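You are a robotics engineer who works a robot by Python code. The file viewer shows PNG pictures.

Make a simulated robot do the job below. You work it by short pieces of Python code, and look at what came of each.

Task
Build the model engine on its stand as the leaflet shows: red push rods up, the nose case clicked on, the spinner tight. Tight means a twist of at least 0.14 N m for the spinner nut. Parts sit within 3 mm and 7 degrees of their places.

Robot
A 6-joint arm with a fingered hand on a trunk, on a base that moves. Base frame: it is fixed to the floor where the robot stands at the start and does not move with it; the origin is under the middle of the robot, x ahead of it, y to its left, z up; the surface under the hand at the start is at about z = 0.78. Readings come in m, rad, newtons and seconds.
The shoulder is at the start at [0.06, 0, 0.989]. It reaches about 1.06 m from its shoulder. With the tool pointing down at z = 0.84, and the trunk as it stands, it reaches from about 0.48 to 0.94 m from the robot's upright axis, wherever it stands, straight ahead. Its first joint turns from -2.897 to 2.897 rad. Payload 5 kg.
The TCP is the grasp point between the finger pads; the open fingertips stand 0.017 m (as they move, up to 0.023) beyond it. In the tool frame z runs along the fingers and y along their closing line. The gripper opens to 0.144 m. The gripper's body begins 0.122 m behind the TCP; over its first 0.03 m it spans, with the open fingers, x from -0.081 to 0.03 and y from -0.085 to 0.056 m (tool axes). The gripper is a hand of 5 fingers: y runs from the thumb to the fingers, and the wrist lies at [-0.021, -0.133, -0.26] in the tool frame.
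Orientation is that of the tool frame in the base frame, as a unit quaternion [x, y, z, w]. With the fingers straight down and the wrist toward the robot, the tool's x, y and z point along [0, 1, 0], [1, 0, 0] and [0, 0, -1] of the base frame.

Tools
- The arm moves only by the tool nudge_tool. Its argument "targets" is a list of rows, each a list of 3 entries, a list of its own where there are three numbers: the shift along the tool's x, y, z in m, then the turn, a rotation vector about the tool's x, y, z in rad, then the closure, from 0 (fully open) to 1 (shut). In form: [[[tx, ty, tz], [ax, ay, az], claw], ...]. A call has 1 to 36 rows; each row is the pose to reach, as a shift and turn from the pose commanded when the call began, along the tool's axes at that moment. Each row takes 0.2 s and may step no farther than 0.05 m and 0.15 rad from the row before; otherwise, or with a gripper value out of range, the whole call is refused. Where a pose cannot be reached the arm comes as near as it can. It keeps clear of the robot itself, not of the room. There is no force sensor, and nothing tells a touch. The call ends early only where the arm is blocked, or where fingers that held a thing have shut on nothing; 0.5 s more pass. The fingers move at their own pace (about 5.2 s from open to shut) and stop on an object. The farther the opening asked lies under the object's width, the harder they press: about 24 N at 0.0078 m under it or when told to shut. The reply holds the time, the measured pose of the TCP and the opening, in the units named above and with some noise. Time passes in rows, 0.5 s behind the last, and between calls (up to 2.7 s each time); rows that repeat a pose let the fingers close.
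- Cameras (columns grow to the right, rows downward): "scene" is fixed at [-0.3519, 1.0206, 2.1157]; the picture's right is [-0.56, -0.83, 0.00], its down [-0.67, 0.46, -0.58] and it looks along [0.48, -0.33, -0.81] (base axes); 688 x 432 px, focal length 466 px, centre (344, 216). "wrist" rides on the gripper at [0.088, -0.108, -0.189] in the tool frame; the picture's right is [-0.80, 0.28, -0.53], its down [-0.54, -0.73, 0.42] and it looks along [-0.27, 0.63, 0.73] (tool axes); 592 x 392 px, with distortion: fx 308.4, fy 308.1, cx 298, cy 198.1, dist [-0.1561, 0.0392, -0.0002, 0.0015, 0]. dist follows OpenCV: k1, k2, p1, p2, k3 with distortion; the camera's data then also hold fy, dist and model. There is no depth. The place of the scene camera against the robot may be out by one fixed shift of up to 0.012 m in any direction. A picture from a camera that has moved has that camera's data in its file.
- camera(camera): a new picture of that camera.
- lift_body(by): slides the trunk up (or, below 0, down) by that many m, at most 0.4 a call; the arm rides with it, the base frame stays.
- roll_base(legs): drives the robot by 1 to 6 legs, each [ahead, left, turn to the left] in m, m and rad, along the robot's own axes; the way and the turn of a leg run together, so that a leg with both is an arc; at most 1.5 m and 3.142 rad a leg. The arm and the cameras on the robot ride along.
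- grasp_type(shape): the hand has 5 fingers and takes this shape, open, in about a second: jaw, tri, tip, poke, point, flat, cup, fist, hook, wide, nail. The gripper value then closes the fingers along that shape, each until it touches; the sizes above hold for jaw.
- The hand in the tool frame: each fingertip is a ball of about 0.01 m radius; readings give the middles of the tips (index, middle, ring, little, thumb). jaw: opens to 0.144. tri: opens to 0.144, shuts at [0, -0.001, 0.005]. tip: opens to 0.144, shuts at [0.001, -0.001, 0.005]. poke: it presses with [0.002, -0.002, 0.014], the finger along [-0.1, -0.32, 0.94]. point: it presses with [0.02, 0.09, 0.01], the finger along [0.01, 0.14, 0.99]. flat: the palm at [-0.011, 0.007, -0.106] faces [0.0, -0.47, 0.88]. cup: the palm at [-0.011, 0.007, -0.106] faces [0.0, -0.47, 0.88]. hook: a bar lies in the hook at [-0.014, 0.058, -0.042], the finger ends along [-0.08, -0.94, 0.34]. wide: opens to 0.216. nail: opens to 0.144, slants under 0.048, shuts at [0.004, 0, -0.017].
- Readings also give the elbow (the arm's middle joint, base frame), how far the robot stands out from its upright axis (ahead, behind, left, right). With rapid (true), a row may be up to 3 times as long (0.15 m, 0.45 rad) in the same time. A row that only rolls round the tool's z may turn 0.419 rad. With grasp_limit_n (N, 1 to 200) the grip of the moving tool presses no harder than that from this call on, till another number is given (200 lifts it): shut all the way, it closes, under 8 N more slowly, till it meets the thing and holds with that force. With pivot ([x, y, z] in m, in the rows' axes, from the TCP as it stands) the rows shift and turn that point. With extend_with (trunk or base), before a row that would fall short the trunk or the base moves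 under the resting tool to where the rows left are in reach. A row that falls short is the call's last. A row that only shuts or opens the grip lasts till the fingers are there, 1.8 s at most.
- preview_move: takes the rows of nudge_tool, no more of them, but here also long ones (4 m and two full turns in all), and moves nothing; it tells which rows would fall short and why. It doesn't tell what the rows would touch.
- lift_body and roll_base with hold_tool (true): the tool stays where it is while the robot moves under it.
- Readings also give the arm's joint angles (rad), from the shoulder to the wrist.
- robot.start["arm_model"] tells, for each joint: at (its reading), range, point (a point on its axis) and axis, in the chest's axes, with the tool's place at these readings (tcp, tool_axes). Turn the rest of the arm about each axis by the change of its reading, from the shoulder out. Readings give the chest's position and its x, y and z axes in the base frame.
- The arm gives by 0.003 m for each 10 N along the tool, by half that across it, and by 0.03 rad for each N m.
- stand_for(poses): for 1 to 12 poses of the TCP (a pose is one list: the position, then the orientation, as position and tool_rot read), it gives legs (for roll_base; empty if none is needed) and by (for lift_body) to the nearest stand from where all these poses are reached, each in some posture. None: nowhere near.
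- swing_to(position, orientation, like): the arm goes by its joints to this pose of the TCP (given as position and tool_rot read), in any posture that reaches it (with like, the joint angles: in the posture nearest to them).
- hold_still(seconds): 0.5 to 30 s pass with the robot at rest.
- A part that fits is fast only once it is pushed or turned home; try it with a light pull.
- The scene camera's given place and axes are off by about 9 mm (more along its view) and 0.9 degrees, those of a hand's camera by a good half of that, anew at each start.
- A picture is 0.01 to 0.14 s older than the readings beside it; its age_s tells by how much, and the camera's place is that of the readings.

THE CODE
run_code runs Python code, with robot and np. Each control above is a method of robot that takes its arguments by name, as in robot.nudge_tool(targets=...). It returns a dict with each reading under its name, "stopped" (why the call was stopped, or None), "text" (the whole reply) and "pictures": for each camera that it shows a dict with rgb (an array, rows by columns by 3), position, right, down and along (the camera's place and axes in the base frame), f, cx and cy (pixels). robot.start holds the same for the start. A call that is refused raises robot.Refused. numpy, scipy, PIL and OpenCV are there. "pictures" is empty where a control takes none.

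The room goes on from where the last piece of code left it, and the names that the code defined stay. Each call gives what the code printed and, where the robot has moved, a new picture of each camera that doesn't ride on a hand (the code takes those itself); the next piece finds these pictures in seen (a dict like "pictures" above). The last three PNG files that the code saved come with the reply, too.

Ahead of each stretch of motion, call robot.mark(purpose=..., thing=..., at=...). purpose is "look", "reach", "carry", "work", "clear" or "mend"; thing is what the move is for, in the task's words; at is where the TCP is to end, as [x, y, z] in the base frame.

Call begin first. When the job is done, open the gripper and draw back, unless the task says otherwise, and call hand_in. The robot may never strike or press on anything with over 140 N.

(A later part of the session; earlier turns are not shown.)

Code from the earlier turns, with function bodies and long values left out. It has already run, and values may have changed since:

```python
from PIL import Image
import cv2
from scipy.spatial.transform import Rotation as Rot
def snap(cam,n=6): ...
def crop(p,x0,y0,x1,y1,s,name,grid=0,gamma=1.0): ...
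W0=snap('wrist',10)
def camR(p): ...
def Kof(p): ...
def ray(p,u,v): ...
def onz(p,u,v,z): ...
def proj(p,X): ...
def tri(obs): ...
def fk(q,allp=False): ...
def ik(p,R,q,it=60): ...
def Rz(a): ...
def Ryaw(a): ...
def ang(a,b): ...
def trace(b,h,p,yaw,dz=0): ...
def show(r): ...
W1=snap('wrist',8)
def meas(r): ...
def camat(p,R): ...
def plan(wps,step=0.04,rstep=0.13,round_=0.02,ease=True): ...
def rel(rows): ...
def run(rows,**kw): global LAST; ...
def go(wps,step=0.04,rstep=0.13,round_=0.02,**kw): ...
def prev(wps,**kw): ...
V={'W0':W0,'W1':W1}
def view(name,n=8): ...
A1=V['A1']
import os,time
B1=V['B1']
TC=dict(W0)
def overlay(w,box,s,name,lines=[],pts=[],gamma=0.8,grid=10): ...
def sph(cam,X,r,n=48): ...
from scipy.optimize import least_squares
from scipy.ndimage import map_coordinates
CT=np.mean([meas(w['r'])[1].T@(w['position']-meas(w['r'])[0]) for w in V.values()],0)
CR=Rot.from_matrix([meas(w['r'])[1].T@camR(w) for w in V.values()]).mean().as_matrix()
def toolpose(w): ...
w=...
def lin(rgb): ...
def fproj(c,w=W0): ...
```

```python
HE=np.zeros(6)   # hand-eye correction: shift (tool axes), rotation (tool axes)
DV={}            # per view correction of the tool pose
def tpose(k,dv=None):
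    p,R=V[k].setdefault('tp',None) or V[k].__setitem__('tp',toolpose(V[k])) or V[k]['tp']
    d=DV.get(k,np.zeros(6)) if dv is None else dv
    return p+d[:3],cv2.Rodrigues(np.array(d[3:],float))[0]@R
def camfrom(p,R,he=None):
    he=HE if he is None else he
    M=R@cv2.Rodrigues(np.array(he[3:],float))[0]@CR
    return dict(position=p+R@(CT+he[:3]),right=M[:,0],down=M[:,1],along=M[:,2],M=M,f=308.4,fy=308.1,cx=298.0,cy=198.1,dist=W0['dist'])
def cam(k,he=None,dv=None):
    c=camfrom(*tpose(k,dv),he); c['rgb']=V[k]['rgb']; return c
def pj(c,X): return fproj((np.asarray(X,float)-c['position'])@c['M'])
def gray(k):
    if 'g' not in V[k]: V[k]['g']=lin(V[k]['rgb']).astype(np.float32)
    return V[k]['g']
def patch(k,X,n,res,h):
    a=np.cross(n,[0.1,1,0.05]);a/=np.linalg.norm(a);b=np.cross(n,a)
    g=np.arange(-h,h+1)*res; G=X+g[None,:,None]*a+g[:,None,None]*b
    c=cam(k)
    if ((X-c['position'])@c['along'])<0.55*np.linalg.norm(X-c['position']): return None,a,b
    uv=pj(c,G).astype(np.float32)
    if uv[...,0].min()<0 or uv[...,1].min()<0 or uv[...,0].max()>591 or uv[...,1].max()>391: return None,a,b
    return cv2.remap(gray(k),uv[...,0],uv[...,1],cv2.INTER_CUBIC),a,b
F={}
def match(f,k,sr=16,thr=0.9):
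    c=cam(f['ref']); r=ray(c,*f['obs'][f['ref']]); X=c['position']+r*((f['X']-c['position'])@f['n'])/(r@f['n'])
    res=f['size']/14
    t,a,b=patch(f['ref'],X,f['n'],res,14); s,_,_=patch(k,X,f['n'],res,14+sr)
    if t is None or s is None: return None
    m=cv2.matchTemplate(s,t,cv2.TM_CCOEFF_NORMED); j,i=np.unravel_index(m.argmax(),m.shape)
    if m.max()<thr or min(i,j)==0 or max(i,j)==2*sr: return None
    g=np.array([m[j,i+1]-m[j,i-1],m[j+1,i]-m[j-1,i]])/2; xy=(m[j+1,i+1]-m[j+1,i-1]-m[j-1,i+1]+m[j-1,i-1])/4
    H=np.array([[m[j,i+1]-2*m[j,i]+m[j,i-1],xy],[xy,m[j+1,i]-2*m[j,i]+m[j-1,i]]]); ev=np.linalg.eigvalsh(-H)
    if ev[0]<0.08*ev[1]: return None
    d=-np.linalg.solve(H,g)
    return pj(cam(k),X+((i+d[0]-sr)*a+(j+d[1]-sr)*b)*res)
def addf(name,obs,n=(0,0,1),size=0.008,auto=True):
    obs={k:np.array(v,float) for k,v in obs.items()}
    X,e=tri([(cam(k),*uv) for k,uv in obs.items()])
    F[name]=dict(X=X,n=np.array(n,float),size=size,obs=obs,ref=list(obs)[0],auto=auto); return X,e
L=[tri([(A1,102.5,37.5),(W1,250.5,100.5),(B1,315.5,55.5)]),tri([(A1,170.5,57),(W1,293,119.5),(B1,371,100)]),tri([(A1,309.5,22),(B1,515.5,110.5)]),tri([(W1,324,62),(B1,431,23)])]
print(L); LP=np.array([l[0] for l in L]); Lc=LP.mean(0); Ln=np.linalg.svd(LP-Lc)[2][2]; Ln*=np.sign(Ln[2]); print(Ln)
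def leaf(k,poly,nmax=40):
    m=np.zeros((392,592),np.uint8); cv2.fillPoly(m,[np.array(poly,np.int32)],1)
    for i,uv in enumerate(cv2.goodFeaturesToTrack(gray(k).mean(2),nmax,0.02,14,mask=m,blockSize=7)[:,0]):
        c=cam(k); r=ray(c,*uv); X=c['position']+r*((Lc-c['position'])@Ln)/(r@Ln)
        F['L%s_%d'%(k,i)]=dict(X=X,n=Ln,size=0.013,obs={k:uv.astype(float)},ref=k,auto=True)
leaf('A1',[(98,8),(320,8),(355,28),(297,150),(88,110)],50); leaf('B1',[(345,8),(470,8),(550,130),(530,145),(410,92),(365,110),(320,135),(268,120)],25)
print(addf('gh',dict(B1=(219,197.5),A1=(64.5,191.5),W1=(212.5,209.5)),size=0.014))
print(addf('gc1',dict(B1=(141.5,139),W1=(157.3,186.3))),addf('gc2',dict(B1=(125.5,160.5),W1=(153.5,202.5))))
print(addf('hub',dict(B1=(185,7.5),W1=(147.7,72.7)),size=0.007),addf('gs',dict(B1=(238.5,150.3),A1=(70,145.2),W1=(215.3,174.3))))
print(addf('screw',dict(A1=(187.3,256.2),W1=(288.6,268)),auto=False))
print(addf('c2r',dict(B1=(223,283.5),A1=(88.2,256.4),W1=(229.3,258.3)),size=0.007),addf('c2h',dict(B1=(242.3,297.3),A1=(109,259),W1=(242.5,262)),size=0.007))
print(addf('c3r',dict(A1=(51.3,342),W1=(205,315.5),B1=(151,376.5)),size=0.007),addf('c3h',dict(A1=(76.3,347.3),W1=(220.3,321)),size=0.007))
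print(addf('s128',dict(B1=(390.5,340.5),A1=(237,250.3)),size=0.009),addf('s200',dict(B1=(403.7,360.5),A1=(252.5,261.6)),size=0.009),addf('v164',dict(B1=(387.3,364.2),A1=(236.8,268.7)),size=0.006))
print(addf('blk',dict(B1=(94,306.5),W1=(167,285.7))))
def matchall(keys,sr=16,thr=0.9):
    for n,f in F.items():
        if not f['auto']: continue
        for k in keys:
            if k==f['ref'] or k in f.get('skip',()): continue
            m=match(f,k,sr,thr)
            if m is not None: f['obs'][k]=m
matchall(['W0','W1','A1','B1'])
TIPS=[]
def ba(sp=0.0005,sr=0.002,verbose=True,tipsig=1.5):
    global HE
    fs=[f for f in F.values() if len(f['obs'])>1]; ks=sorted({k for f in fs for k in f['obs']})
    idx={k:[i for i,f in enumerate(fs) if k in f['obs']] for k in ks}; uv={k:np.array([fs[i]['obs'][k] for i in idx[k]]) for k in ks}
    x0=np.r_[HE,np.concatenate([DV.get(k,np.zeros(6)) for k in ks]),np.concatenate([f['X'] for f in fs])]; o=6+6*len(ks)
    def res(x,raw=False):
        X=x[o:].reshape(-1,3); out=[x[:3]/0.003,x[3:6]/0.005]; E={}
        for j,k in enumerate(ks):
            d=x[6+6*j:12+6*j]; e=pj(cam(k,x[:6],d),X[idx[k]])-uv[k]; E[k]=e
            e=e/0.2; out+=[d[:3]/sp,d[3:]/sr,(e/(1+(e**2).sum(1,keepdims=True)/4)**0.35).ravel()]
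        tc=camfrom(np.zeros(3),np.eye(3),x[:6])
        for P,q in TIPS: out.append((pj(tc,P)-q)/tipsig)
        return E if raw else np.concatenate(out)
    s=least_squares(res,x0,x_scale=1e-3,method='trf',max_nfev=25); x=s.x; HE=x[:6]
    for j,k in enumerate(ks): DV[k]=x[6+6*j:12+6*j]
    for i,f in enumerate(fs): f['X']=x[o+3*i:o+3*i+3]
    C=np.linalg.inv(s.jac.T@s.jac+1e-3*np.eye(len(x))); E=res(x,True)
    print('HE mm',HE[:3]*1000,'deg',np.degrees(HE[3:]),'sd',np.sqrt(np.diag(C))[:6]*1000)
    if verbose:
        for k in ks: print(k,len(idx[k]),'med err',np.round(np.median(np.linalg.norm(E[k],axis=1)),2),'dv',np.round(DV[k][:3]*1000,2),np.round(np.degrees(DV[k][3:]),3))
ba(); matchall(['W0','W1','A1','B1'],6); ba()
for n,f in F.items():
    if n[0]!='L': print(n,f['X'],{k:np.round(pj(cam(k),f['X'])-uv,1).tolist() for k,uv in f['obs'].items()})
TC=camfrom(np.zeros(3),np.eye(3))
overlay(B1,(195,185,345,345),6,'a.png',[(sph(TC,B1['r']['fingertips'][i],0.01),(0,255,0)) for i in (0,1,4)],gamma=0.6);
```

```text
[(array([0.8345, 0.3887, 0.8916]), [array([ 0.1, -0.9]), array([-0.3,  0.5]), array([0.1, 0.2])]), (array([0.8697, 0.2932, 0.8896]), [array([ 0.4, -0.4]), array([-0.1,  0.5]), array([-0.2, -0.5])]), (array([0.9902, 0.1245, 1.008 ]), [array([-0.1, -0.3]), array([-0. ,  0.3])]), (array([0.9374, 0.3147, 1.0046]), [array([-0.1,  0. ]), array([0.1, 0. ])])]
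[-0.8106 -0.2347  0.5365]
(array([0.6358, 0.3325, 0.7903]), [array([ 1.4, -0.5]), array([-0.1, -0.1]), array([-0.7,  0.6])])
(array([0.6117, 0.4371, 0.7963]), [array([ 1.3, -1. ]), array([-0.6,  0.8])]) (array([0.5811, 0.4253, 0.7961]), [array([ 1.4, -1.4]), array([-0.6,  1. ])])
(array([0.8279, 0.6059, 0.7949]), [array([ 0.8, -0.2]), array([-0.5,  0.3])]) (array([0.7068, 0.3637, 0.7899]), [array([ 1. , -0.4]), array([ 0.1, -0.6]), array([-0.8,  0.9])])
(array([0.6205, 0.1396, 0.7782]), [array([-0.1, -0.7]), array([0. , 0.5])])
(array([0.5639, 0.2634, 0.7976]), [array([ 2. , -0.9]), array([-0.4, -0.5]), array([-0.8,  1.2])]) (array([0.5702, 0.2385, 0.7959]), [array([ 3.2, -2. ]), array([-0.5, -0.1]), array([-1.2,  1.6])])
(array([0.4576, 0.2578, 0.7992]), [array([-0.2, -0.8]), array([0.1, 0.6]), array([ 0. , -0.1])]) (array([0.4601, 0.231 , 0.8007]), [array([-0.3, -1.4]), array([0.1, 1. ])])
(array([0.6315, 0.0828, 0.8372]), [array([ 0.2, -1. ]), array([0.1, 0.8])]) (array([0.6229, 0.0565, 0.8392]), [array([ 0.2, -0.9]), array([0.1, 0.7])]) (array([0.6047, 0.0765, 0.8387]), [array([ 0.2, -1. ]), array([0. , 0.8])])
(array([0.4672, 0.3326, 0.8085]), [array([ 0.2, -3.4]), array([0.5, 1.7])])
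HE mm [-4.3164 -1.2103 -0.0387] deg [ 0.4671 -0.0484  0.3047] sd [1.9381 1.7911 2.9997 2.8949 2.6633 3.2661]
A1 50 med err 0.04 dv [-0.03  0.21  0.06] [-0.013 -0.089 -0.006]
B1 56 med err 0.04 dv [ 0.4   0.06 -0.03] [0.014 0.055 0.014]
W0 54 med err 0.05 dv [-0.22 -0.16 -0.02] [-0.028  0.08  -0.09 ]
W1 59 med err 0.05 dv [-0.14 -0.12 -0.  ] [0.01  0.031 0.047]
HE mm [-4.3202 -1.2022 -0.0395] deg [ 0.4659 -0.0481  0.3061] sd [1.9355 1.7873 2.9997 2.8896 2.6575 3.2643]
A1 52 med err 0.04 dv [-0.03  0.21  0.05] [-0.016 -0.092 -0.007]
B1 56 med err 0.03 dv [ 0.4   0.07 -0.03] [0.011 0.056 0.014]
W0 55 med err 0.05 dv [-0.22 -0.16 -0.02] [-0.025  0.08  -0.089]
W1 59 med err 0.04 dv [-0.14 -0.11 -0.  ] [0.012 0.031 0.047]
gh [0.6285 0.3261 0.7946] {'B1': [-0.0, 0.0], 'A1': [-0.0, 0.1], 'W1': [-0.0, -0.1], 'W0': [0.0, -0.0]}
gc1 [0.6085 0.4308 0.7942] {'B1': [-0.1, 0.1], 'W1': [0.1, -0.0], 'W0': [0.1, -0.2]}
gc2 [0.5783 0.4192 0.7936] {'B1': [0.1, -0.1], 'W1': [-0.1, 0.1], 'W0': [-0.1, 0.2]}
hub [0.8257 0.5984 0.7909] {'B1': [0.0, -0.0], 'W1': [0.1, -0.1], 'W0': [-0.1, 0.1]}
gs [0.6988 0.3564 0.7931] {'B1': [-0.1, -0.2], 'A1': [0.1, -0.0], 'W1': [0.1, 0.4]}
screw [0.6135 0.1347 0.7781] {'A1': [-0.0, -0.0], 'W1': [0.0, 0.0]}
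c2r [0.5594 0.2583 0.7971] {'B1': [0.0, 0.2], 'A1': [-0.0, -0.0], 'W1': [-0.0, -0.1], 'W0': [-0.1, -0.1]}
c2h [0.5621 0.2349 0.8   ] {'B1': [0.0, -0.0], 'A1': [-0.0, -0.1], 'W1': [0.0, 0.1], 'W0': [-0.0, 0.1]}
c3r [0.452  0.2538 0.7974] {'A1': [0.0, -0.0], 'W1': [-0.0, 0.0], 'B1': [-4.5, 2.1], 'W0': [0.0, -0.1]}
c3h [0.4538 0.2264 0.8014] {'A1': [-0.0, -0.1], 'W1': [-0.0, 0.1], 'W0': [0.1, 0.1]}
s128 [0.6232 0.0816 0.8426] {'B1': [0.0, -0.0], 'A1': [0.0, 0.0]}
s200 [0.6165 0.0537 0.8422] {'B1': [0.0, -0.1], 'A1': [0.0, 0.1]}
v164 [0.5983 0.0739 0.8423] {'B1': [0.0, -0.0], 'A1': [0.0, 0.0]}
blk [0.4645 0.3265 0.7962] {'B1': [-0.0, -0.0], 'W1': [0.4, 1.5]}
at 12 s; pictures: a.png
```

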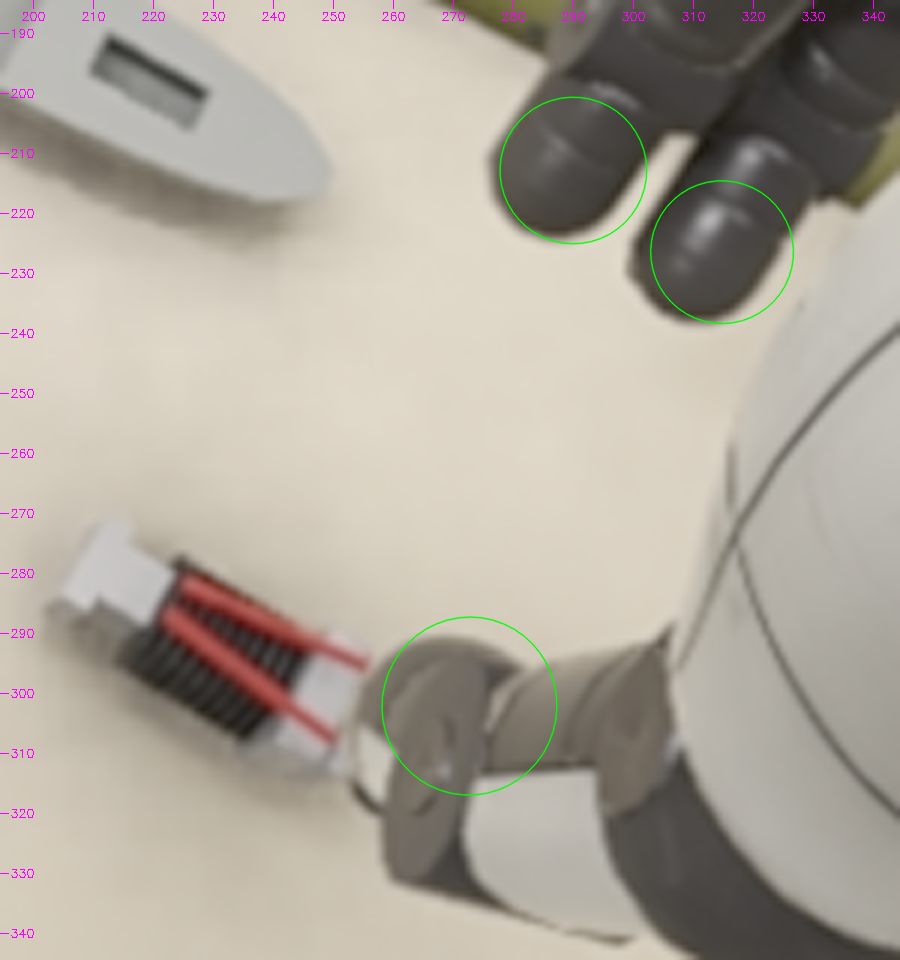

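```python
def tipfit(k,i,a0=35,a1=215):
    tc=camfrom(np.zeros(3),np.eye(3)); P=np.array(V[k]['r']['fingertips'][i]); c=pj(tc,P); g=gray(k).mean(2)
    for it in range(3):
        pts=[]
        for a in np.radians(np.linspace(a0,a1,25)):
            rr=np.arange(6,17,0.1); d=np.array([np.cos(a),np.sin(a)]); q=c+rr[:,None]*d
            v=map_coordinates(g,[q[:,1],q[:,0]],order=3); pts.append(q[np.gradient(v).argmax()])
        pts=np.array(pts); s=least_squares(lambda x:np.linalg.norm(pts-x[:2],axis=1)-x[2],[*c,11],loss='soft_l1',f_scale=0.3); c=s.x[:2]
    return P,c,s.x[2],pj(tc,P)
for k,i in (('A1',0),('A1',1),('B1',0),('B1',1)):
    t=tipfit(k,i); print(k,i,t); TIPS.append(t[:2])
del F['c3r']['obs']['B1']; del F['blk']
ba(tipsig=2)
def ortho(c,cen,yaw,half,res=0.0001,name=None,gamma=0.7,tick=0.005):
    """top view; picture right = direction yaw"""
    hx,hy=(half,half) if np.isscalar(half) else half
    R=Rz(yaw) if np.isscalar(yaw) else yaw
    gx=np.arange(-hx,hx,res);gy=np.arange(-hy,hy,res); G=np.array(cen)+gx[None,:,None]*R[:,0]-gy[:,None,None]*R[:,1]
    uv=pj(c,G).astype(np.float32); im=cv2.remap(c['rgb'].astype(np.float32),uv[...,0],uv[...,1],cv2.INTER_CUBIC)
    im=np.ascontiguousarray((255*(np.clip(im,0,255)/255)**gamma).astype(np.uint8))
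    for a in np.arange(-int(hx/tick),int(hx/tick)+1):
        for b in np.arange(-int(hy/tick),int(hy/tick)+1):
            cv2.circle(im,(int(round((a*tick+hx)/res)),int(round((b*tick+hy)/res))),3 if a==b==0 else 1,(0,255,0) if a%2==0 and b%2==0 else (0,130,0),-1)
    if name: Image.fromarray(im).save(name)
    return im
for n in('c2r','c2h','c3r','c3h','s128','s200','v164','screw'): print(n,F[n]['X'])
Image.fromarray(np.vstack([np.hstack([ortho(cam(k),[*F['c2r']['X'][:2],0.796],-74,(0.045,0.022),0.00013),ortho(cam(k),[*F['c3r']['X'][:2],0.796],-85,(0.045,0.022),0.00013)]) for k in('W1','A1','B1')])).save('a.png')
Image.fromarray(np.hstack([ortho(cam(k),[0.638,0.063,F['s128']['X'][2]],20,0.048,0.00013) for k in('A1','B1')])).save('b.png')
```

```text
A1 0 (array([0.0119, 0.0641, 0.0057]), array([296.0083, 190.8303]), np.float64(11.023930705054049), array([299.9349, 189.083 ]))
A1 1 (array([-0.013 ,  0.0635,  0.0053]), array([318.1867, 205.88  ]), np.float64(10.865743260565303), array([322.1809, 204.6118]))
B1 0 (array([0.0122, 0.0367, 0.006 ]), array([287.3977, 213.1854]), np.float64(11.762670829443671), array([290.0624, 212.9021]))
B1 1 (array([-0.0125,  0.0382,  0.005 ]), array([310.777 , 227.3815]), np.float64(11.571095170040149), array([314.8308, 226.5034]))
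HE mm [-5.5446 -1.1126 -2.9629] deg [ 0.38   -0.0155  0.359 ] sd [1.1334 1.4594 1.8408 2.5078 2.6043 2.9192]
A1 52 med err 0.04 dv [0.05 0.27 0.06] [-0.    -0.086 -0.015]
B1 54 med err 0.03 dv [ 0.34 -0.08 -0.02] [0.009 0.034 0.025]
W0 55 med err 0.05 dv [-0.24 -0.14 -0.03] [-0.018  0.086 -0.09 ]
W1 58 med err 0.04 dv [-0.15 -0.06 -0.02] [0.017 0.037 0.043]
c2r [0.5602 0.2572 0.8003]
c2h [0.5628 0.2338 0.8032]
c3r [0.4527 0.2529 0.8005]
c3h [0.4545 0.2254 0.8044]
s128 [0.6237 0.0804 0.8456]
s200 [0.6171 0.0524 0.8452]
v164 [0.5988 0.0728 0.8452]
screw [0.6142 0.1336 0.7812]
at 12 s; pictures: a.png, b.png
```

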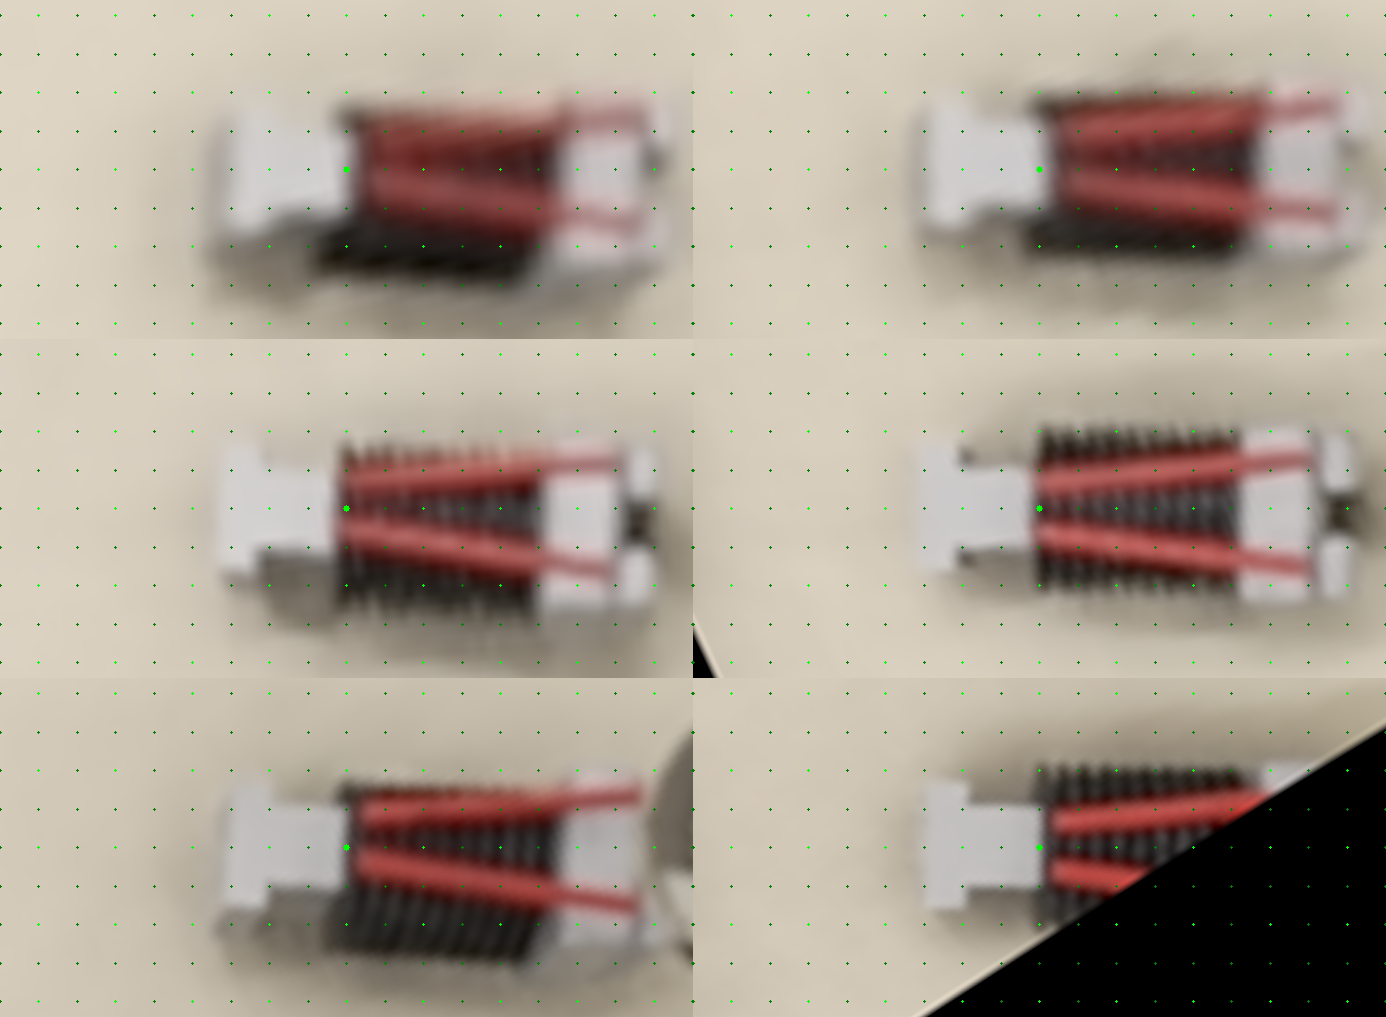

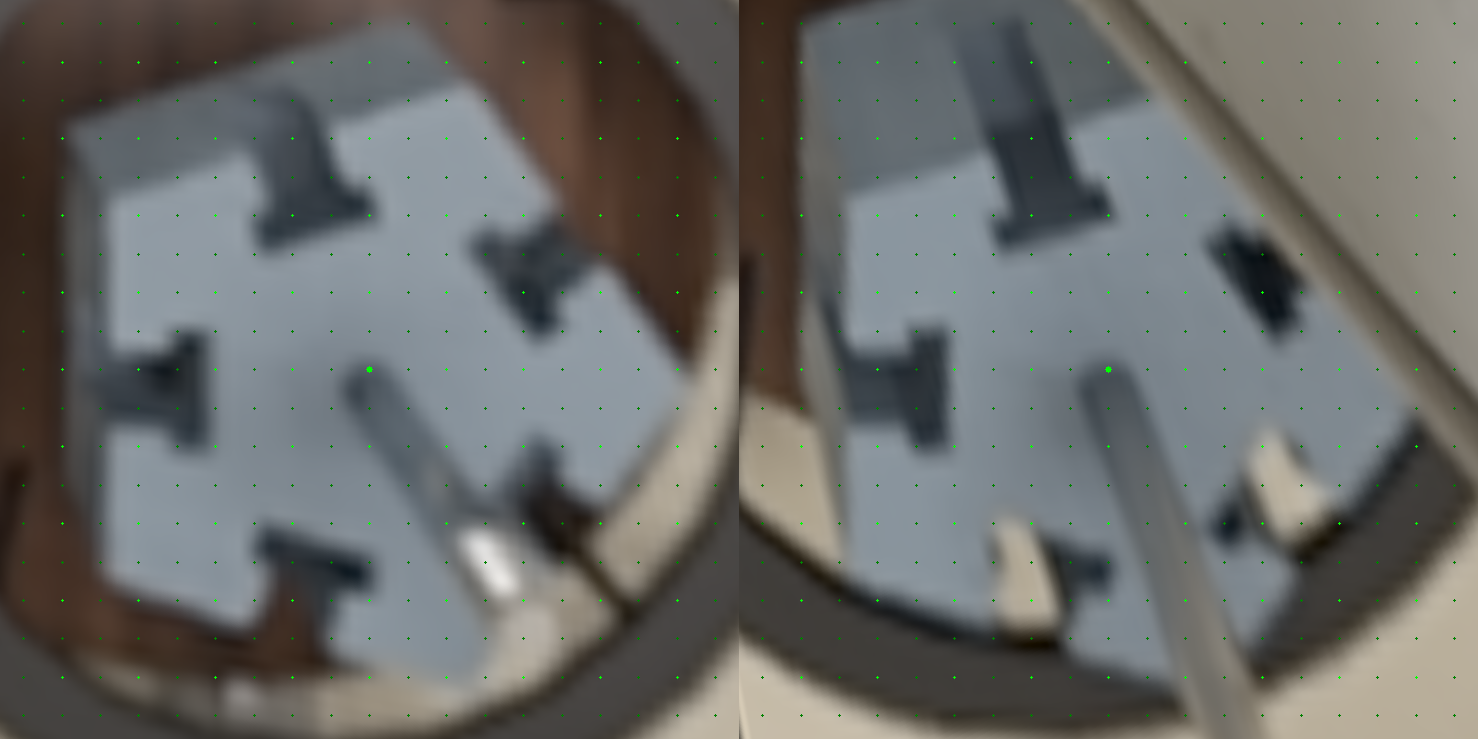

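```python
from scipy.ndimage import gaussian_filter
# models in mm. primitives: ('box',lo,hi,labels6), ('cyl',p0,p1,r,labels(side list),cap)
def cast(o,d,prims):
    n=len(d); best=np.full(n,1e9,np.float32); lab=np.zeros(n,np.int16); inv=1/d
    for pr in prims:
        if pr[0]=='box':
            t1=(np.float32(pr[1])-o)*inv; t2=(np.float32(pr[2])-o)*inv; lo=np.minimum(t1,t2); hi=np.maximum(t1,t2)
            tn=np.maximum(np.maximum(lo[:,0],lo[:,1]),lo[:,2]); tf=np.minimum(np.minimum(hi[:,0],hi[:,1]),hi[:,2])
            m=np.nonzero((tn<tf)&(tn<best))[0]; best[m]=tn[m]; lab[m]=np.array(pr[3])[lo[m].argmax(1)]
        else:
            a=np.float32(pr[2])-np.float32(pr[1]); Ln_=np.linalg.norm(a); a/=Ln_; oo=o-np.float32(pr[1])
            da=d@a; oa=oo@a; op=oo-oa*a; A=1-da*da; B=d@op; cr=d@np.cross(a,op); D=A*pr[3]**2-cr*cr
            m=np.nonzero(D>0)[0]; sq=np.sqrt(D[m]); t1=(-B[m]-sq)/A[m]; t2=(-B[m]+sq)/A[m]
            c1=-oa/da[m]; c2=(Ln_-oa)/da[m]; cn=np.minimum(c1,c2); cf=np.maximum(c1,c2); tn=np.maximum(t1,cn)
            ok=(tn<np.minimum(t2,cf))&(tn<best[m]); best[m[ok]]=tn[ok]; lab[m[ok]]=np.where(t1[ok]>cn[ok],pr[4],pr[5])
    return lab,best
class Obs:
    def __init__(s,k,cen,half,yaw=0,ss=4,excl=[],bgs=9,camf=None,pad=2):
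        s.k=k; s.camf=camf or (lambda:cam(k)); c=s.camf(); R=Rz(yaw) if np.isscalar(yaw) else yaw
        B=np.array([[i,j,l] for i in(-1,1) for j in(-1,1) for l in(-1,1)])*np.array(half)
        uv=pj(c,np.array(cen)+B@R.T); m=np.zeros((392,592),np.uint8); cv2.fillConvexPoly(m,cv2.convexHull(np.round(uv).astype(np.int32)),1)
        m=cv2.dilate(m,np.ones((2*pad+1,2*pad+1),np.uint8))
        for e in excl: cv2.fillPoly(m,[np.round(np.array(e)).astype(np.int32)],0)
        m[:2]=0;m[-2:]=0;m[:,:2]=0;m[:,-2:]=0
        ys,xs=np.nonzero(m); s.box=x0,y0,x1,y1=max(xs.min()-3,0),max(ys.min()-3,0),min(xs.max()+4,592),min(ys.max()+4,392)
        s.m=m[y0:y1,x0:x1]>0; s.ss=ss
        U,W=np.meshgrid(x0-0.5+(np.arange((x1-x0)*ss)+0.5)/ss,y0-0.5+(np.arange((y1-y0)*ss)+0.5)/ss); s.shape=U.shape
        xy=cv2.undistortPointsIter(np.stack([U.ravel(),W.ravel()],1)[:,None],Kof(c),np.array(c['dist'],float),None,None,(3,20,1e-8))[:,0]
        d=np.c_[xy,np.ones(len(xy))]; s.d=(d/np.linalg.norm(d,axis=1,keepdims=True)).astype(np.float32)
        s.img=gray(k)[y0:y1,x0:x1]; s.y=s.img[s.m]; s.w=1/np.sqrt(gaussian_filter(s.img.mean(2),1.0)[s.m]+0.05)
        yy,xx=np.nonzero(s.m); gx,gy=np.meshgrid(np.arange(0,x1-x0+bgs,bgs),np.arange(0,y1-y0+bgs,bgs))
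        Bs=np.maximum(0,1-np.abs(xx[:,None]-gx.ravel())/bgs)*np.maximum(0,1-np.abs(yy[:,None]-gy.ravel())/bgs); s.B=Bs[:,Bs.sum(0)>0]
        s.xx=(xx-xx.mean())/30; s.yy=(yy-yy.mean())/30
    def labels(s,p,R,model):
        c=s.camf(); o=(R.T@(c['position']-p)*1000).astype(np.float32); d=s.d@(R.T@c['M']).T.astype(np.float32)
        return (model(o,d) if callable(model) else cast(o,d,model)[0]).reshape(s.shape)
    def res(s,p,R,model,sig=0.75,full=False,smooth=(0,)):
        lab=s.labels(p,R,model); h,w=s.m.shape; cols=[]; reg=[]
        for l in np.nonzero(np.bincount(lab.ravel()))[0]:
            a=cv2.resize((lab==l).astype(np.float32),(2*w,2*h),interpolation=cv2.INTER_AREA)
            a=cv2.resize(cv2.GaussianBlur(a,(0,0),2*sig),(w,h),interpolation=cv2.INTER_AREA)[s.m]
            cols.append(a[:,None]); reg.append(1e-4)
            if l in smooth: cols.append(a[:,None]*s.B); reg+=[0.3]*s.B.shape[1]
            else: cols+=[(a*s.xx)[:,None],(a*s.yy)[:,None]]; reg+=[3,3]
        A=np.hstack(cols)*s.w[:,None]; y=s.y*s.w[:,None]
        x=np.linalg.solve(A.T@A+np.diag(reg),A.T@y); r=A@x-y
        if full:
            im=np.zeros_like(s.img); im[s.m]=(A@x)/s.w[:,None]; return im
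        return (r/(1+(r/0.04)**2)**0.25).ravel()
    def pic(s,p,R,model,sc=6,**kw):
        im=s.res(p,R,model,full=True,**kw); f=lambda a:cv2.resize(np.clip(a,0,1)**(1/2.6)*255,None,fx=sc,fy=sc,interpolation=cv2.INTER_CUBIC)
        df=np.where(s.m[...,None],0.5+3*(s.img-im),0)
        return np.clip(np.hstack([f(s.img),f(im),cv2.resize(df*255,None,fx=sc,fy=sc,interpolation=cv2.INTER_NEAREST)]),0,255).astype(np.uint8)
def gn(f,x,steps,it=8,verbose=False):
    x=np.array(x,float); steps=np.array(steps,float); r=f(x); lam=1e-3
    for k in range(it):
        sg=1 if k%2==0 else -1
        J=np.array([(f(x+np.eye(len(x))[i]*steps*0.5)-f(x-np.eye(len(x))[i]*steps*0.5)) for i in range(len(x))]).T
        H=J.T@J; g=J.T@r; d=-np.linalg.solve(H+lam*np.diag(np.diag(H))+1e-9*np.eye(len(x)),g); best=None
        for a in(2,1,0.5,0.2):
            r2=f(x+a*d*steps)
            if best is None or r2@r2<best[0]: best=(r2@r2,a,r2)
        if best[0]>=r@r: break
        x=x+best[1]*d*steps; dec=1-best[0]/(r@r); r=best[2]
        if verbose: print(k,r@r)
        if dec<1e-3: break
    return x,np.sqrt(np.mean(r**2)),np.sqrt(np.diag(np.linalg.inv(H+1e-9*np.eye(len(x))))*np.mean(r**2))*steps*4
def stack(ims,name):
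    W=max(i.shape[1] for i in ims); Image.fromarray(np.vstack([np.pad(i,((0,2),(0,W-i.shape[1]),(0,0))) for i in ims])).save(name)
CD=dict(x0=-15.5,x1=-10.5,tw=7.5,nw=4.7,zt=8,zb=-8,rb=11,xb=26,xh=36,hw=11,hz=11,xr0=36.5,xr1=41,ry0=3.2,ry1=11,rz=8,rr=1.3,ya=3.3,za=12,yb=7,zb2=12,xa=0,xe=35)
def cylmodel(D):
    P=[('box',(D['x0'],-D['tw'],D['zb']),(D['x1'],D['tw'],D['zt']),(1,2,3)),('box',(D['x1']-0.1,-D['nw'],D['zb']),(0.1,D['nw'],D['zt']),(1,14,3)),
       ('cyl',(0,0,0),(D['xb']+0.1,0,0),D['rb'],4,5),('box',(D['xb'],-D['hw'],-D['hz']),(D['xh'],D['hw'],D['hz']),(6,7,8))]
    for s in(1,-1):
        y=sorted([s*D['ry0'],s*D['ry1']])
        P+=[('box',(D['xr0'],y[0],-D['rz']),(D['xr1'],y[1],D['rz']),(9,10,11)),('cyl',(D['xa'],s*D['ya'],D['za']),(D['xe'],s*D['yb'],D['zb2']),D['rr'],12,12)]
    return P
def cylobs(k,p,yaw,**kw):
    R=Rz(yaw) if np.isscalar(yaw) else yaw
    return Obs(k,np.array(p)+R@[0.013,0,0.001],[0.030,0.012,0.012],R,**kw)
CY={'c2':[*F['c2r']['X'][:2],0.789,-76.],'c3':[*F['c3r']['X'][:2],0.789,-85.]}
q=onz(cam('W1'),105.5,113,0.8); CY['c1']=[q[0],q[1],0.789,-139.]
q=onz(cam('W1'),77.5,243,0.8); CY['c4']=[q[0],q[1],0.789,121.]
OB=[('c2',cylobs('A1',CY['c2'][:3],CY['c2'][3])),('c2',cylobs('B1',CY['c2'][:3],CY['c2'][3],excl=[[(258,290),(252,303),(251,315),(256,335),(300,335),(300,285)]])),('c3',cylobs('A1',CY['c3'][:3],CY['c3'][3])),('c3',cylobs('B1',CY['c3'][:3],CY['c3'][3])),('c1',cylobs('B1',CY['c1'][:3],CY['c1'][3])),('c1',cylobs('W1',CY['c1'][:3],CY['c1'][3])),('c4',cylobs('W1',CY['c4'][:3],CY['c4'][3]))]
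t0=time.time(); M=cylmodel(CD)
for n in CY:
    f=lambda x:np.concatenate([o.res(np.r_[x[:2],0.789],Rz(x[2]),M) for m,o in OB if m==n])
    x,e,sd=gn(f,[*CY[n][:2],CY[n][3]],[0.0006,0.0006,1.5]); CY[n]=[x[0],x[1],0.789,x[2]]; print(n,x,e,sd,time.time()-t0)
stack([o.pic(np.array(CY[n][:3]),Rz(CY[n][3]),M,4) for n,o in OB],'a.png')
```

```text
c2 [  0.5596   0.2574 -76.8536] 0.03398796237622457 [0.0001 0.0001 0.1302] 0.759962797164917
c3 [  0.4528   0.2529 -86.4277] 0.032553334970157714 [0.     0.     0.1286] 1.1818017959594727
c1 [   0.6762    0.5872 -137.9233] 0.0405741402736674 [0.0001 0.0001 0.202 ] 1.5405638217926025
c4 [  0.4558   0.4759 120.7206] 0.040302309320763285 [0.0001 0.0001 0.3119] 1.7488987445831299
at 12 s; pictures: a.png
```

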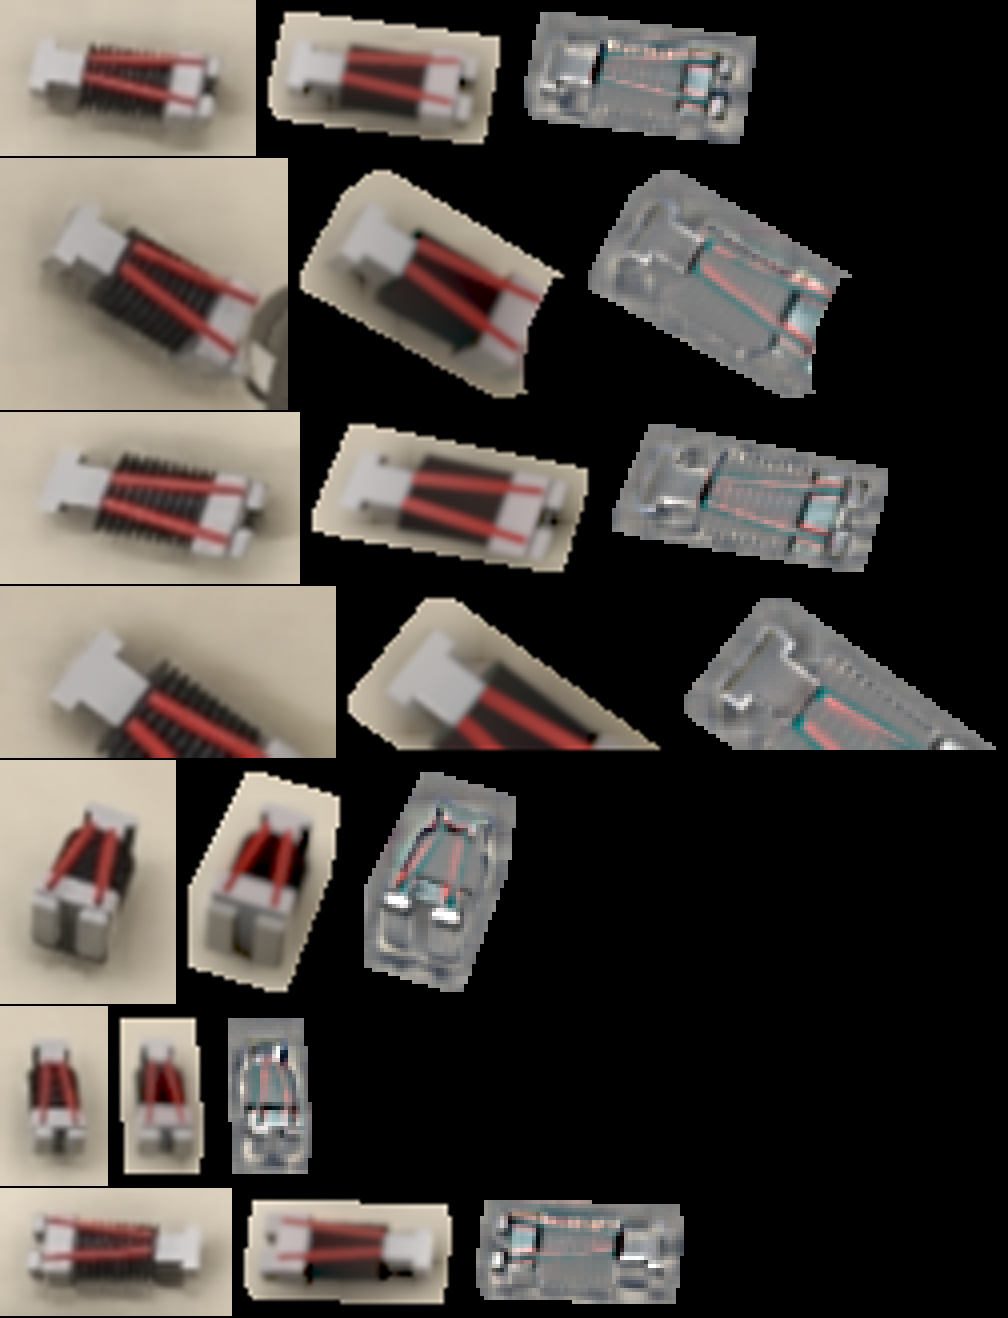

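```python
keys=list(CD); names=list(CY)
def f(x):
    D=dict(zip(keys,x[:len(keys)])); M=cylmodel(D); z=x[len(keys)]; sig=x[len(keys)+1]; P=x[len(keys)+2:].reshape(-1,3)
    return np.concatenate([o.res(np.r_[P[names.index(n),:2],z],Rz(P[names.index(n),2]),M,sig) for n,o in OB])
x0=np.r_[[CD[k] for k in keys],0.789,0.75,np.concatenate([[CY[n][0],CY[n][1],CY[n][3]] for n in names])]
t0=time.time()
x,e,sd=gn(f,x0,np.r_[[0.5]*len(keys),0.0005,0.1,[0.0005,0.0005,1.5]*4],it=10); print(e,time.time()-t0)
CD=dict(zip(keys,x[:len(keys)])); print({k:(round(float(v),2),round(float(s),2)) for k,v,s in zip(keys,x,sd)},x[len(keys):])
ZC=x[len(keys)]; SIG=x[len(keys)+1]
for n,P in zip(names,x[len(keys)+2:].reshape(-1,3)): CY[n]=[P[0],P[1],ZC,P[2]]
M=cylmodel(CD); stack([o.pic(np.array(CY[n][:3]),Rz(CY[n][3]),M,4,sig=SIG) for n,o in OB],'a.png')
```

```text
0.02657734194502176 30.473694324493408
{'x0': (-14.49, 0.09), 'x1': (-9.46, 0.06), 'tw': (8.04, 0.06), 'nw': (5.09, 0.04), 'zt': (8.04, 0.12), 'zb': (-14.79, 0.79), 'rb': (10.85, 0.03), 'xb': (27.77, 0.05), 'xh': (36.46, 0.06), 'hw': (10.86, 0.05), 'hz': (10.82, 0.09), 'xr0': (37.53, 0.09), 'xr1': (41.38, 0.09), 'ry0': (3.59, 0.07), 'ry1': (10.22, 0.07), 'rz': (10.37, 0.09), 'rr': (1.29, 0.02), 'ya': (3.11, 0.03), 'za': (12.77, 0.12), 'yb': (7.02, 0.03), 'zb2': (12.6, 0.13), 'xa': (1.65, 0.08), 'xe': (36.39, 0.13)} [   0.792     0.6434    0.5585    0.2582  -77.4335    0.4527    0.2535  -86.121     0.6749    0.5852 -138.3376    0.4556    0.4743  121.3326]
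at 12 s; pictures: a.png
```

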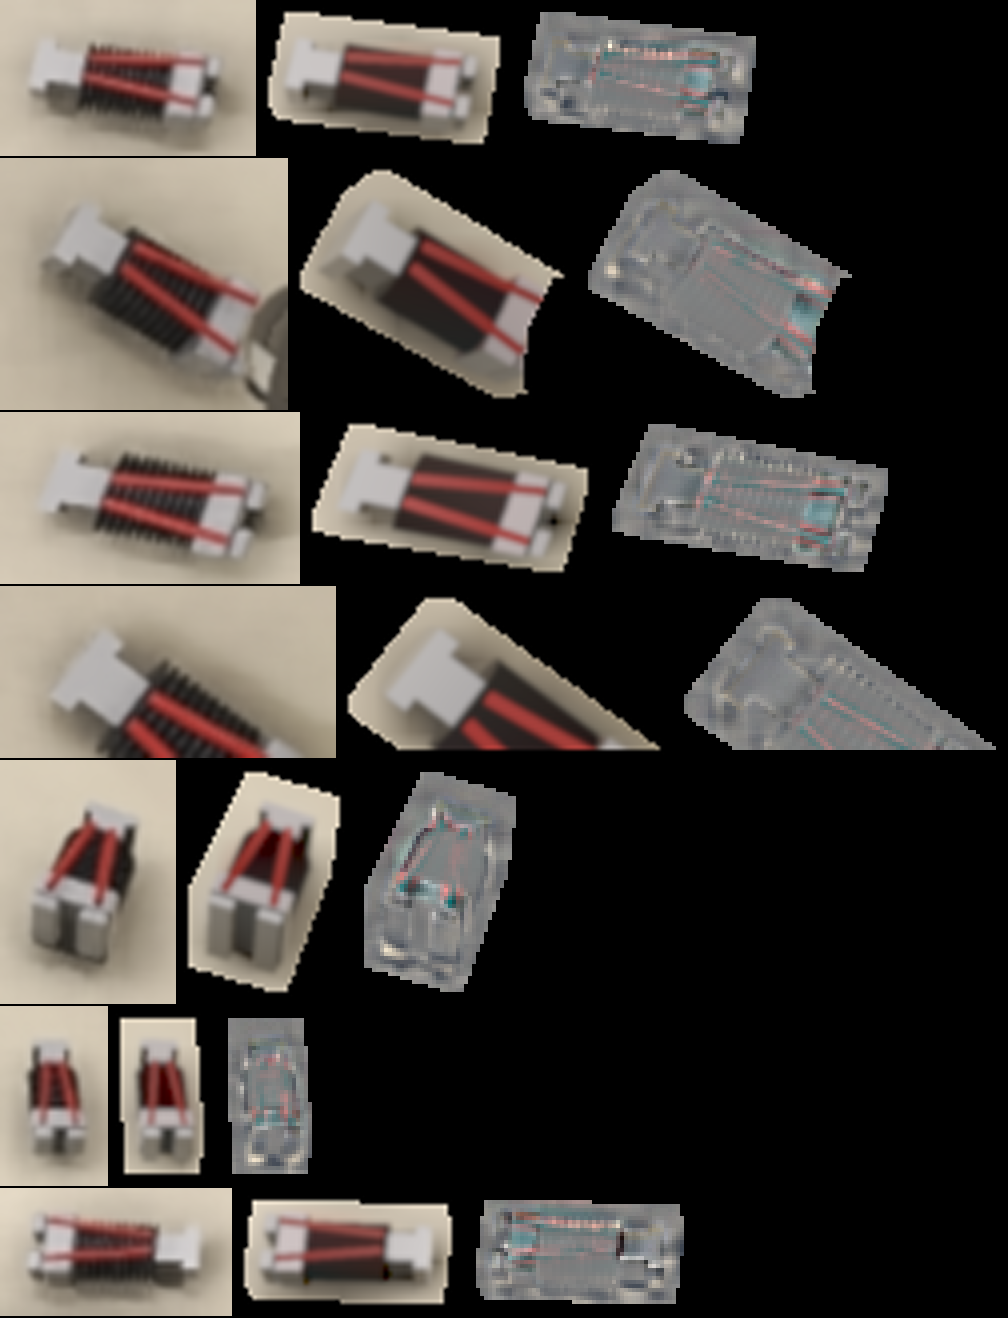

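```python
SD=dict(ap=34,r0=21,r1=26,tw=8,nw=5.2,dep=18,H=26,sr=3.5,sh=58,ri=56,ro=67,rt=-20,rb=-26,br=68,bt=-48,bb=-68)
def poly_iv(o,d,Nn,b):
    dn=d@Nn.T; t=(b-Nn@o)/dn; lo=np.where(dn<0,t,-1e9); hi=np.where(dn>0,t,1e9); return lo.max(1),hi.min(1),lo.argmax(1)
def zcyl_iv(o,d,r):
    A=d[:,0]**2+d[:,1]**2;B=d[:,0]*o[0]+d[:,1]*o[1];cr=d[:,0]*o[1]-d[:,1]*o[0];D=A*r*r-cr*cr;sq=np.sqrt(np.maximum(D,0))
    return np.where(D>0,(-B-sq)/A,1e9),np.where(D>0,(-B+sq)/A,-1e9)
def standcast(D,o,d):
    lab,best=cast(o,d,[('cyl',(0,0,0),(0,0,D['sh']-14),D['sr'],1,1),('cyl',(0,0,D['sh']-14),(0,0,D['sh']),D['sr'],8,9),('cyl',(0,0,D['bb']),(0,0,D['bt']),D['br'],3,2)])
    a,b=zcyl_iv(o,d,D['ro']); ia,ib=zcyl_iv(o,d,D['ri']); t1=(D['rt']-o[2])/d[:,2]; t2=(D['rb']-o[2])/d[:,2]
    tn=np.maximum(a,t1); l=np.where(a>t1,5,4); ins=(tn>ia)&(tn<ib); tn=np.where(ins,ib,tn); l=np.where(ins,5,l); m=(tn<np.minimum(b,t2))&(tn<best); best[m]=tn[m]; lab[m]=l[m]
    A=np.radians(72*np.arange(5)); Nn=np.float32(np.r_[np.c_[np.cos(A),np.sin(A),0*A],[[0,0,1],[0,0,-1]]])
    a,b=zcyl_iv(o,d,D['ap']*1.24); pre=np.nonzero(np.maximum(a,-o[2]/d[:,2])<np.minimum(b,(-D['H']-o[2])/d[:,2]))[0]
    tn,tf,fi=poly_iv(o,d[pre],Nn,np.float32([D['ap']]*5+[0,D['H']])); ok=tn<tf; m=pre[ok]; tn=tn[ok];tf=tf[ok];l=np.array([10,11,12,13,14,6,6])[fi[ok]]; dd=d[m]
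    for i in range(5):
        Ri=np.float32(Rz(72*i)); oi=o@Ri; di=dd@Ri; P=oi+di*(tn[:,None]+0.01); s=np.nonzero((P[:,0]>D['r0'])&(np.abs(P[:,1])<D['tw']))[0]
        for rep in range(2):
            for lo,hi in(((D['r0'],-D['tw'],-D['dep']),(D['r1'],D['tw'],1)),((D['r1']-0.5,-D['nw'],-D['dep']),(D['ap']+1,D['nw'],1))):
                P=oi+di[s]*(tn[s,None]+0.01); j=s[((P>lo)&(P<hi)).all(1)]
                t=np.maximum((np.float32(lo)-oi)/di[j],(np.float32(hi)-oi)/di[j]); tn[j]=t.min(1); l[j]=15+3*i+t.argmin(1)
    ok=(tn<tf)&(tn<best[m]); best[m[ok]]=tn[ok]; lab[m[ok]]=l[ok]
    return lab,best
SM=(0,1,2,3,4,6,8)
ST=np.array([0.6388,0.0607,0.8453,200.3])
SO=[Obs('A1',ST[:3]+[0,0,-0.035],[0.066,0.066,0.035],20,ss=3,excl=[[(283,150),(283,200),(340,230),(340,150)],[(240,150),(250,200),(290,200),(290,150)],[(175,245),(195,245),(195,268),(175,268)]]),
    Obs('B1',ST[:3]+[0,0,-0.01],[0.06,0.06,0.06],20,ss=3,excl=[[(200,353),(335,353),(365,338),(420,305),(470,275),(590,200),(200,200)]])]
sk=list(SD)
def f(x):
    D=dict(zip(sk,x[4:])); return np.concatenate([o.res(x[:3],Rz(x[3]),lambda o_,d_:standcast(D,o_,d_)[0],SIG,smooth=SM) for o in SO])
t0=time.time(); x=np.r_[ST,[SD[k] for k in sk]]; f(x); print(time.time()-t0)
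stack([o.pic(x[:3],Rz(x[3]),lambda o_,d_:standcast(SD,o_,d_)[0],3,sig=SIG,smooth=SM) for o in SO],'b.png')
```

```text
0.9164643287658691
at 12 s; pictures: b.png
```

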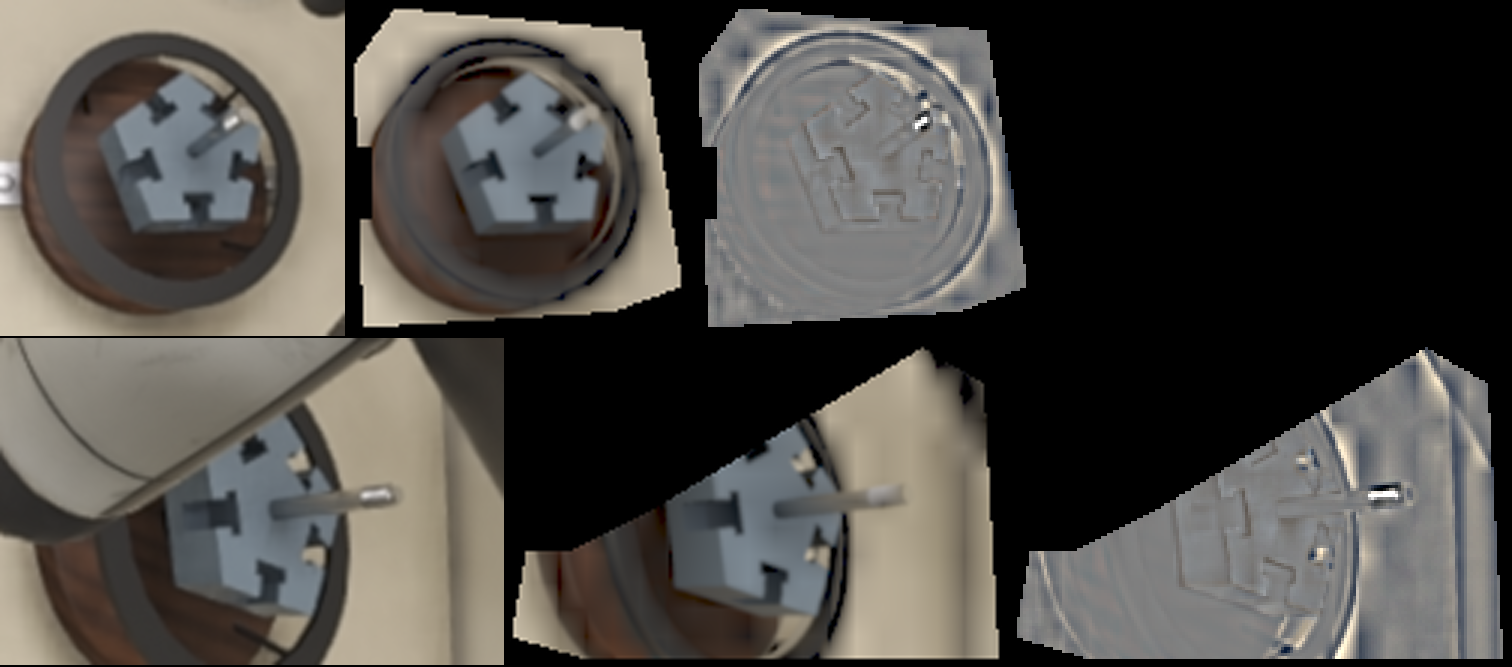

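```python
SO=[Obs('A1',ST[:3]+[0,0,-0.03],[0.062,0.062,0.03],20,ss=3,bgs=22,excl=[[(283,150),(283,200),(340,230),(340,150)],[(240,150),(250,200),(290,200),(290,150)],[(175,245),(195,245),(195,268),(175,268)]]),
    Obs('B1',ST[:3]+[0,0,-0.025],[0.06,0.06,0.03],20,ss=3,bgs=22,excl=[[(200,353),(335,353),(365,338),(420,305),(470,275),(590,200),(200,200)]])]
SD.update(rt=-17,rb=-20,ro=69,ri=59,bt=-48,bb=-64)
SM=(0,2,4,6)
t0=time.time(); x=np.r_[ST,[SD[k] for k in sk]]
x,e,sd=gn(f,x,np.r_[[0.0006]*3,1,[0.7]*len(sk)],it=5,verbose=True); print(e,time.time()-t0)
ST=x[:4]; SD=dict(zip(sk,x[4:])); print(ST,sd[:4],{k:(round(float(v),2),round(float(s),2)) for k,v,s in zip(sk,x[4:],sd[4:])})
stack([o.pic(x[:3],Rz(x[3]),lambda o_,d_:standcast(SD,o_,d_)[0],4,sig=SIG,smooth=SM) for o in SO],'b.png')
```

```text
0 31.833824996110362
1 21.251491900111603
2 19.186075881474604
3 19.12280575115548
4 19.105957377602262
0.01994223652207126 16.145148992538452
[  0.6389   0.0606   0.8455 200.0745] [0.     0.     0.     0.0465] {'ap': (33.68, 0.03), 'r0': (20.4, 0.04), 'r1': (26.19, 0.07), 'tw': (8.36, 0.05), 'nw': (5.31, 0.04), 'dep': (16.81, 0.41), 'H': (23.9, 0.16), 'sr': (3.88, 0.05), 'sh': (56.32, 0.32), 'ri': (59.05, 0.08), 'ro': (72.47, 0.04), 'rt': (-19.53, 0.05), 'rb': (-23.62, 0.11), 'br': (69.07, 0.07), 'bt': (-51.98, 0.14), 'bb': (-64.02, 0.21)}
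at 12 s; pictures: b.png
```

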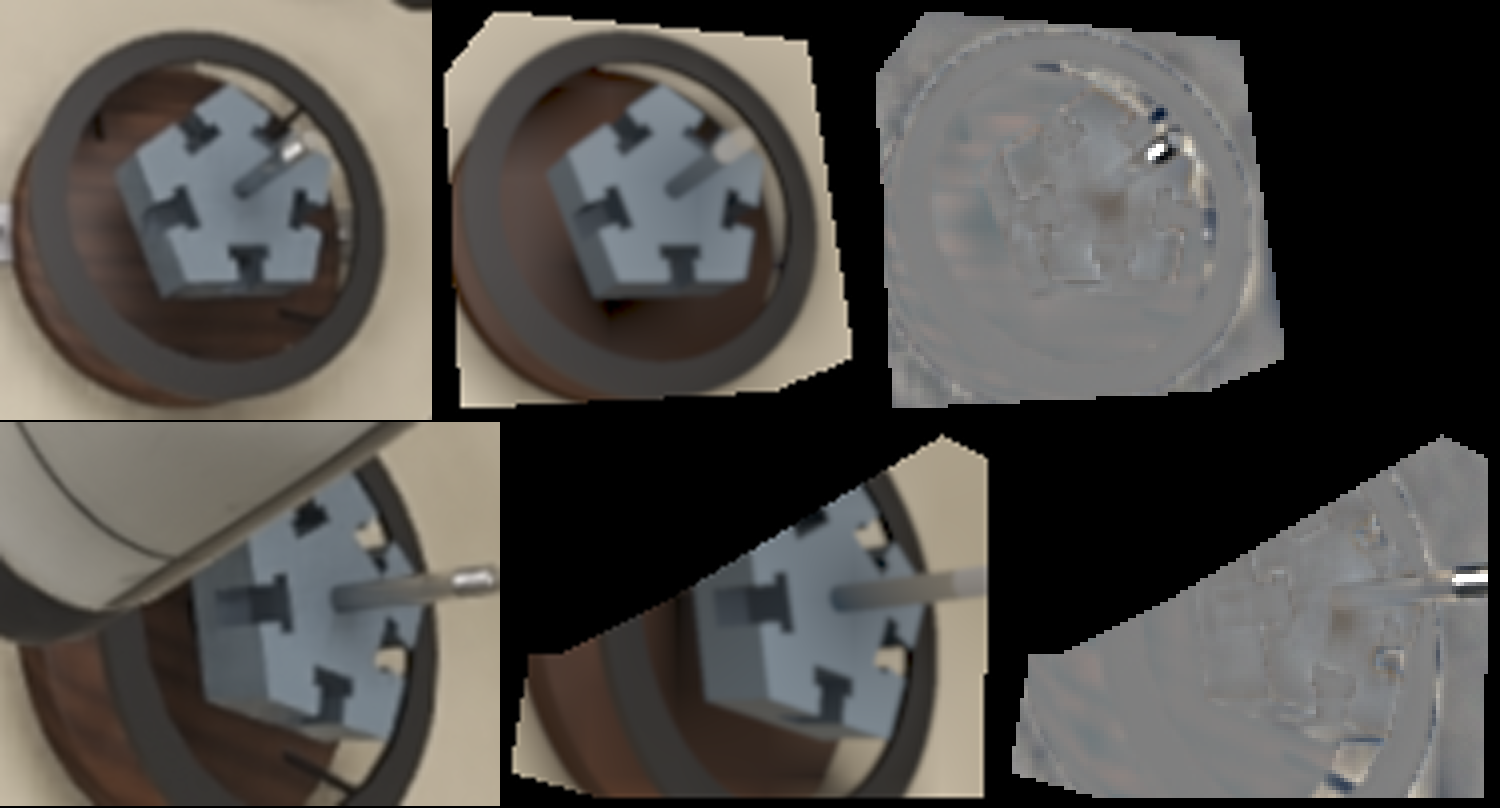

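```python
CD['zb']=-8; CM=cylmodel(CD); SD['dep']=16.2
def grasp_pose(n,side=1,gx=0.022,dz=0.0072):
    x,y,z,a=CY[n]; p=np.array([x,y,z+dz])+Rz(a)@[gx,0,0]
    return p,(a+90*side+180)%360-180
p,yaw=grasp_pose('c2'); print(p,yaw)
robot.mark(purpose='reach',thing='first cylinder',at=p.tolist())
go([(p+[0,0,0.04],Ryaw(yaw),0.68),(p,None,0.70)],step=0.022); w=view('B2',12); print(LAST['fingertips'],toolpose(w)[0])
crop(w,0,0,592,392,2,'a.png',50)
```

```text
[0.5633 0.2367 0.7992] 12.566479744709113
t 14.4 stopped None pos [0.5638, 0.2354, 0.7979] rot [0.626, 0.78, -0.002, 0.0] w 0.0444 q [0.342, 0.176, 0.0, 2.21, 0.951, 0.431, -1.604]
  rows 7 meas-cmd mm [ 0.5 -1.3 -1.3] deg [-0.18  0.14 -0.07]
[[0.0131, 0.032, 0.0047], [-0.0118, 0.0321, 0.0046], [-0.0351, -0.0099, -0.0777], [-0.0517, -0.0121, -0.0882], [-0.0006, -0.0329, 0.0041]] [0.5617 0.2351 0.7979]
at 14 s; pictures: scene, a.png
```

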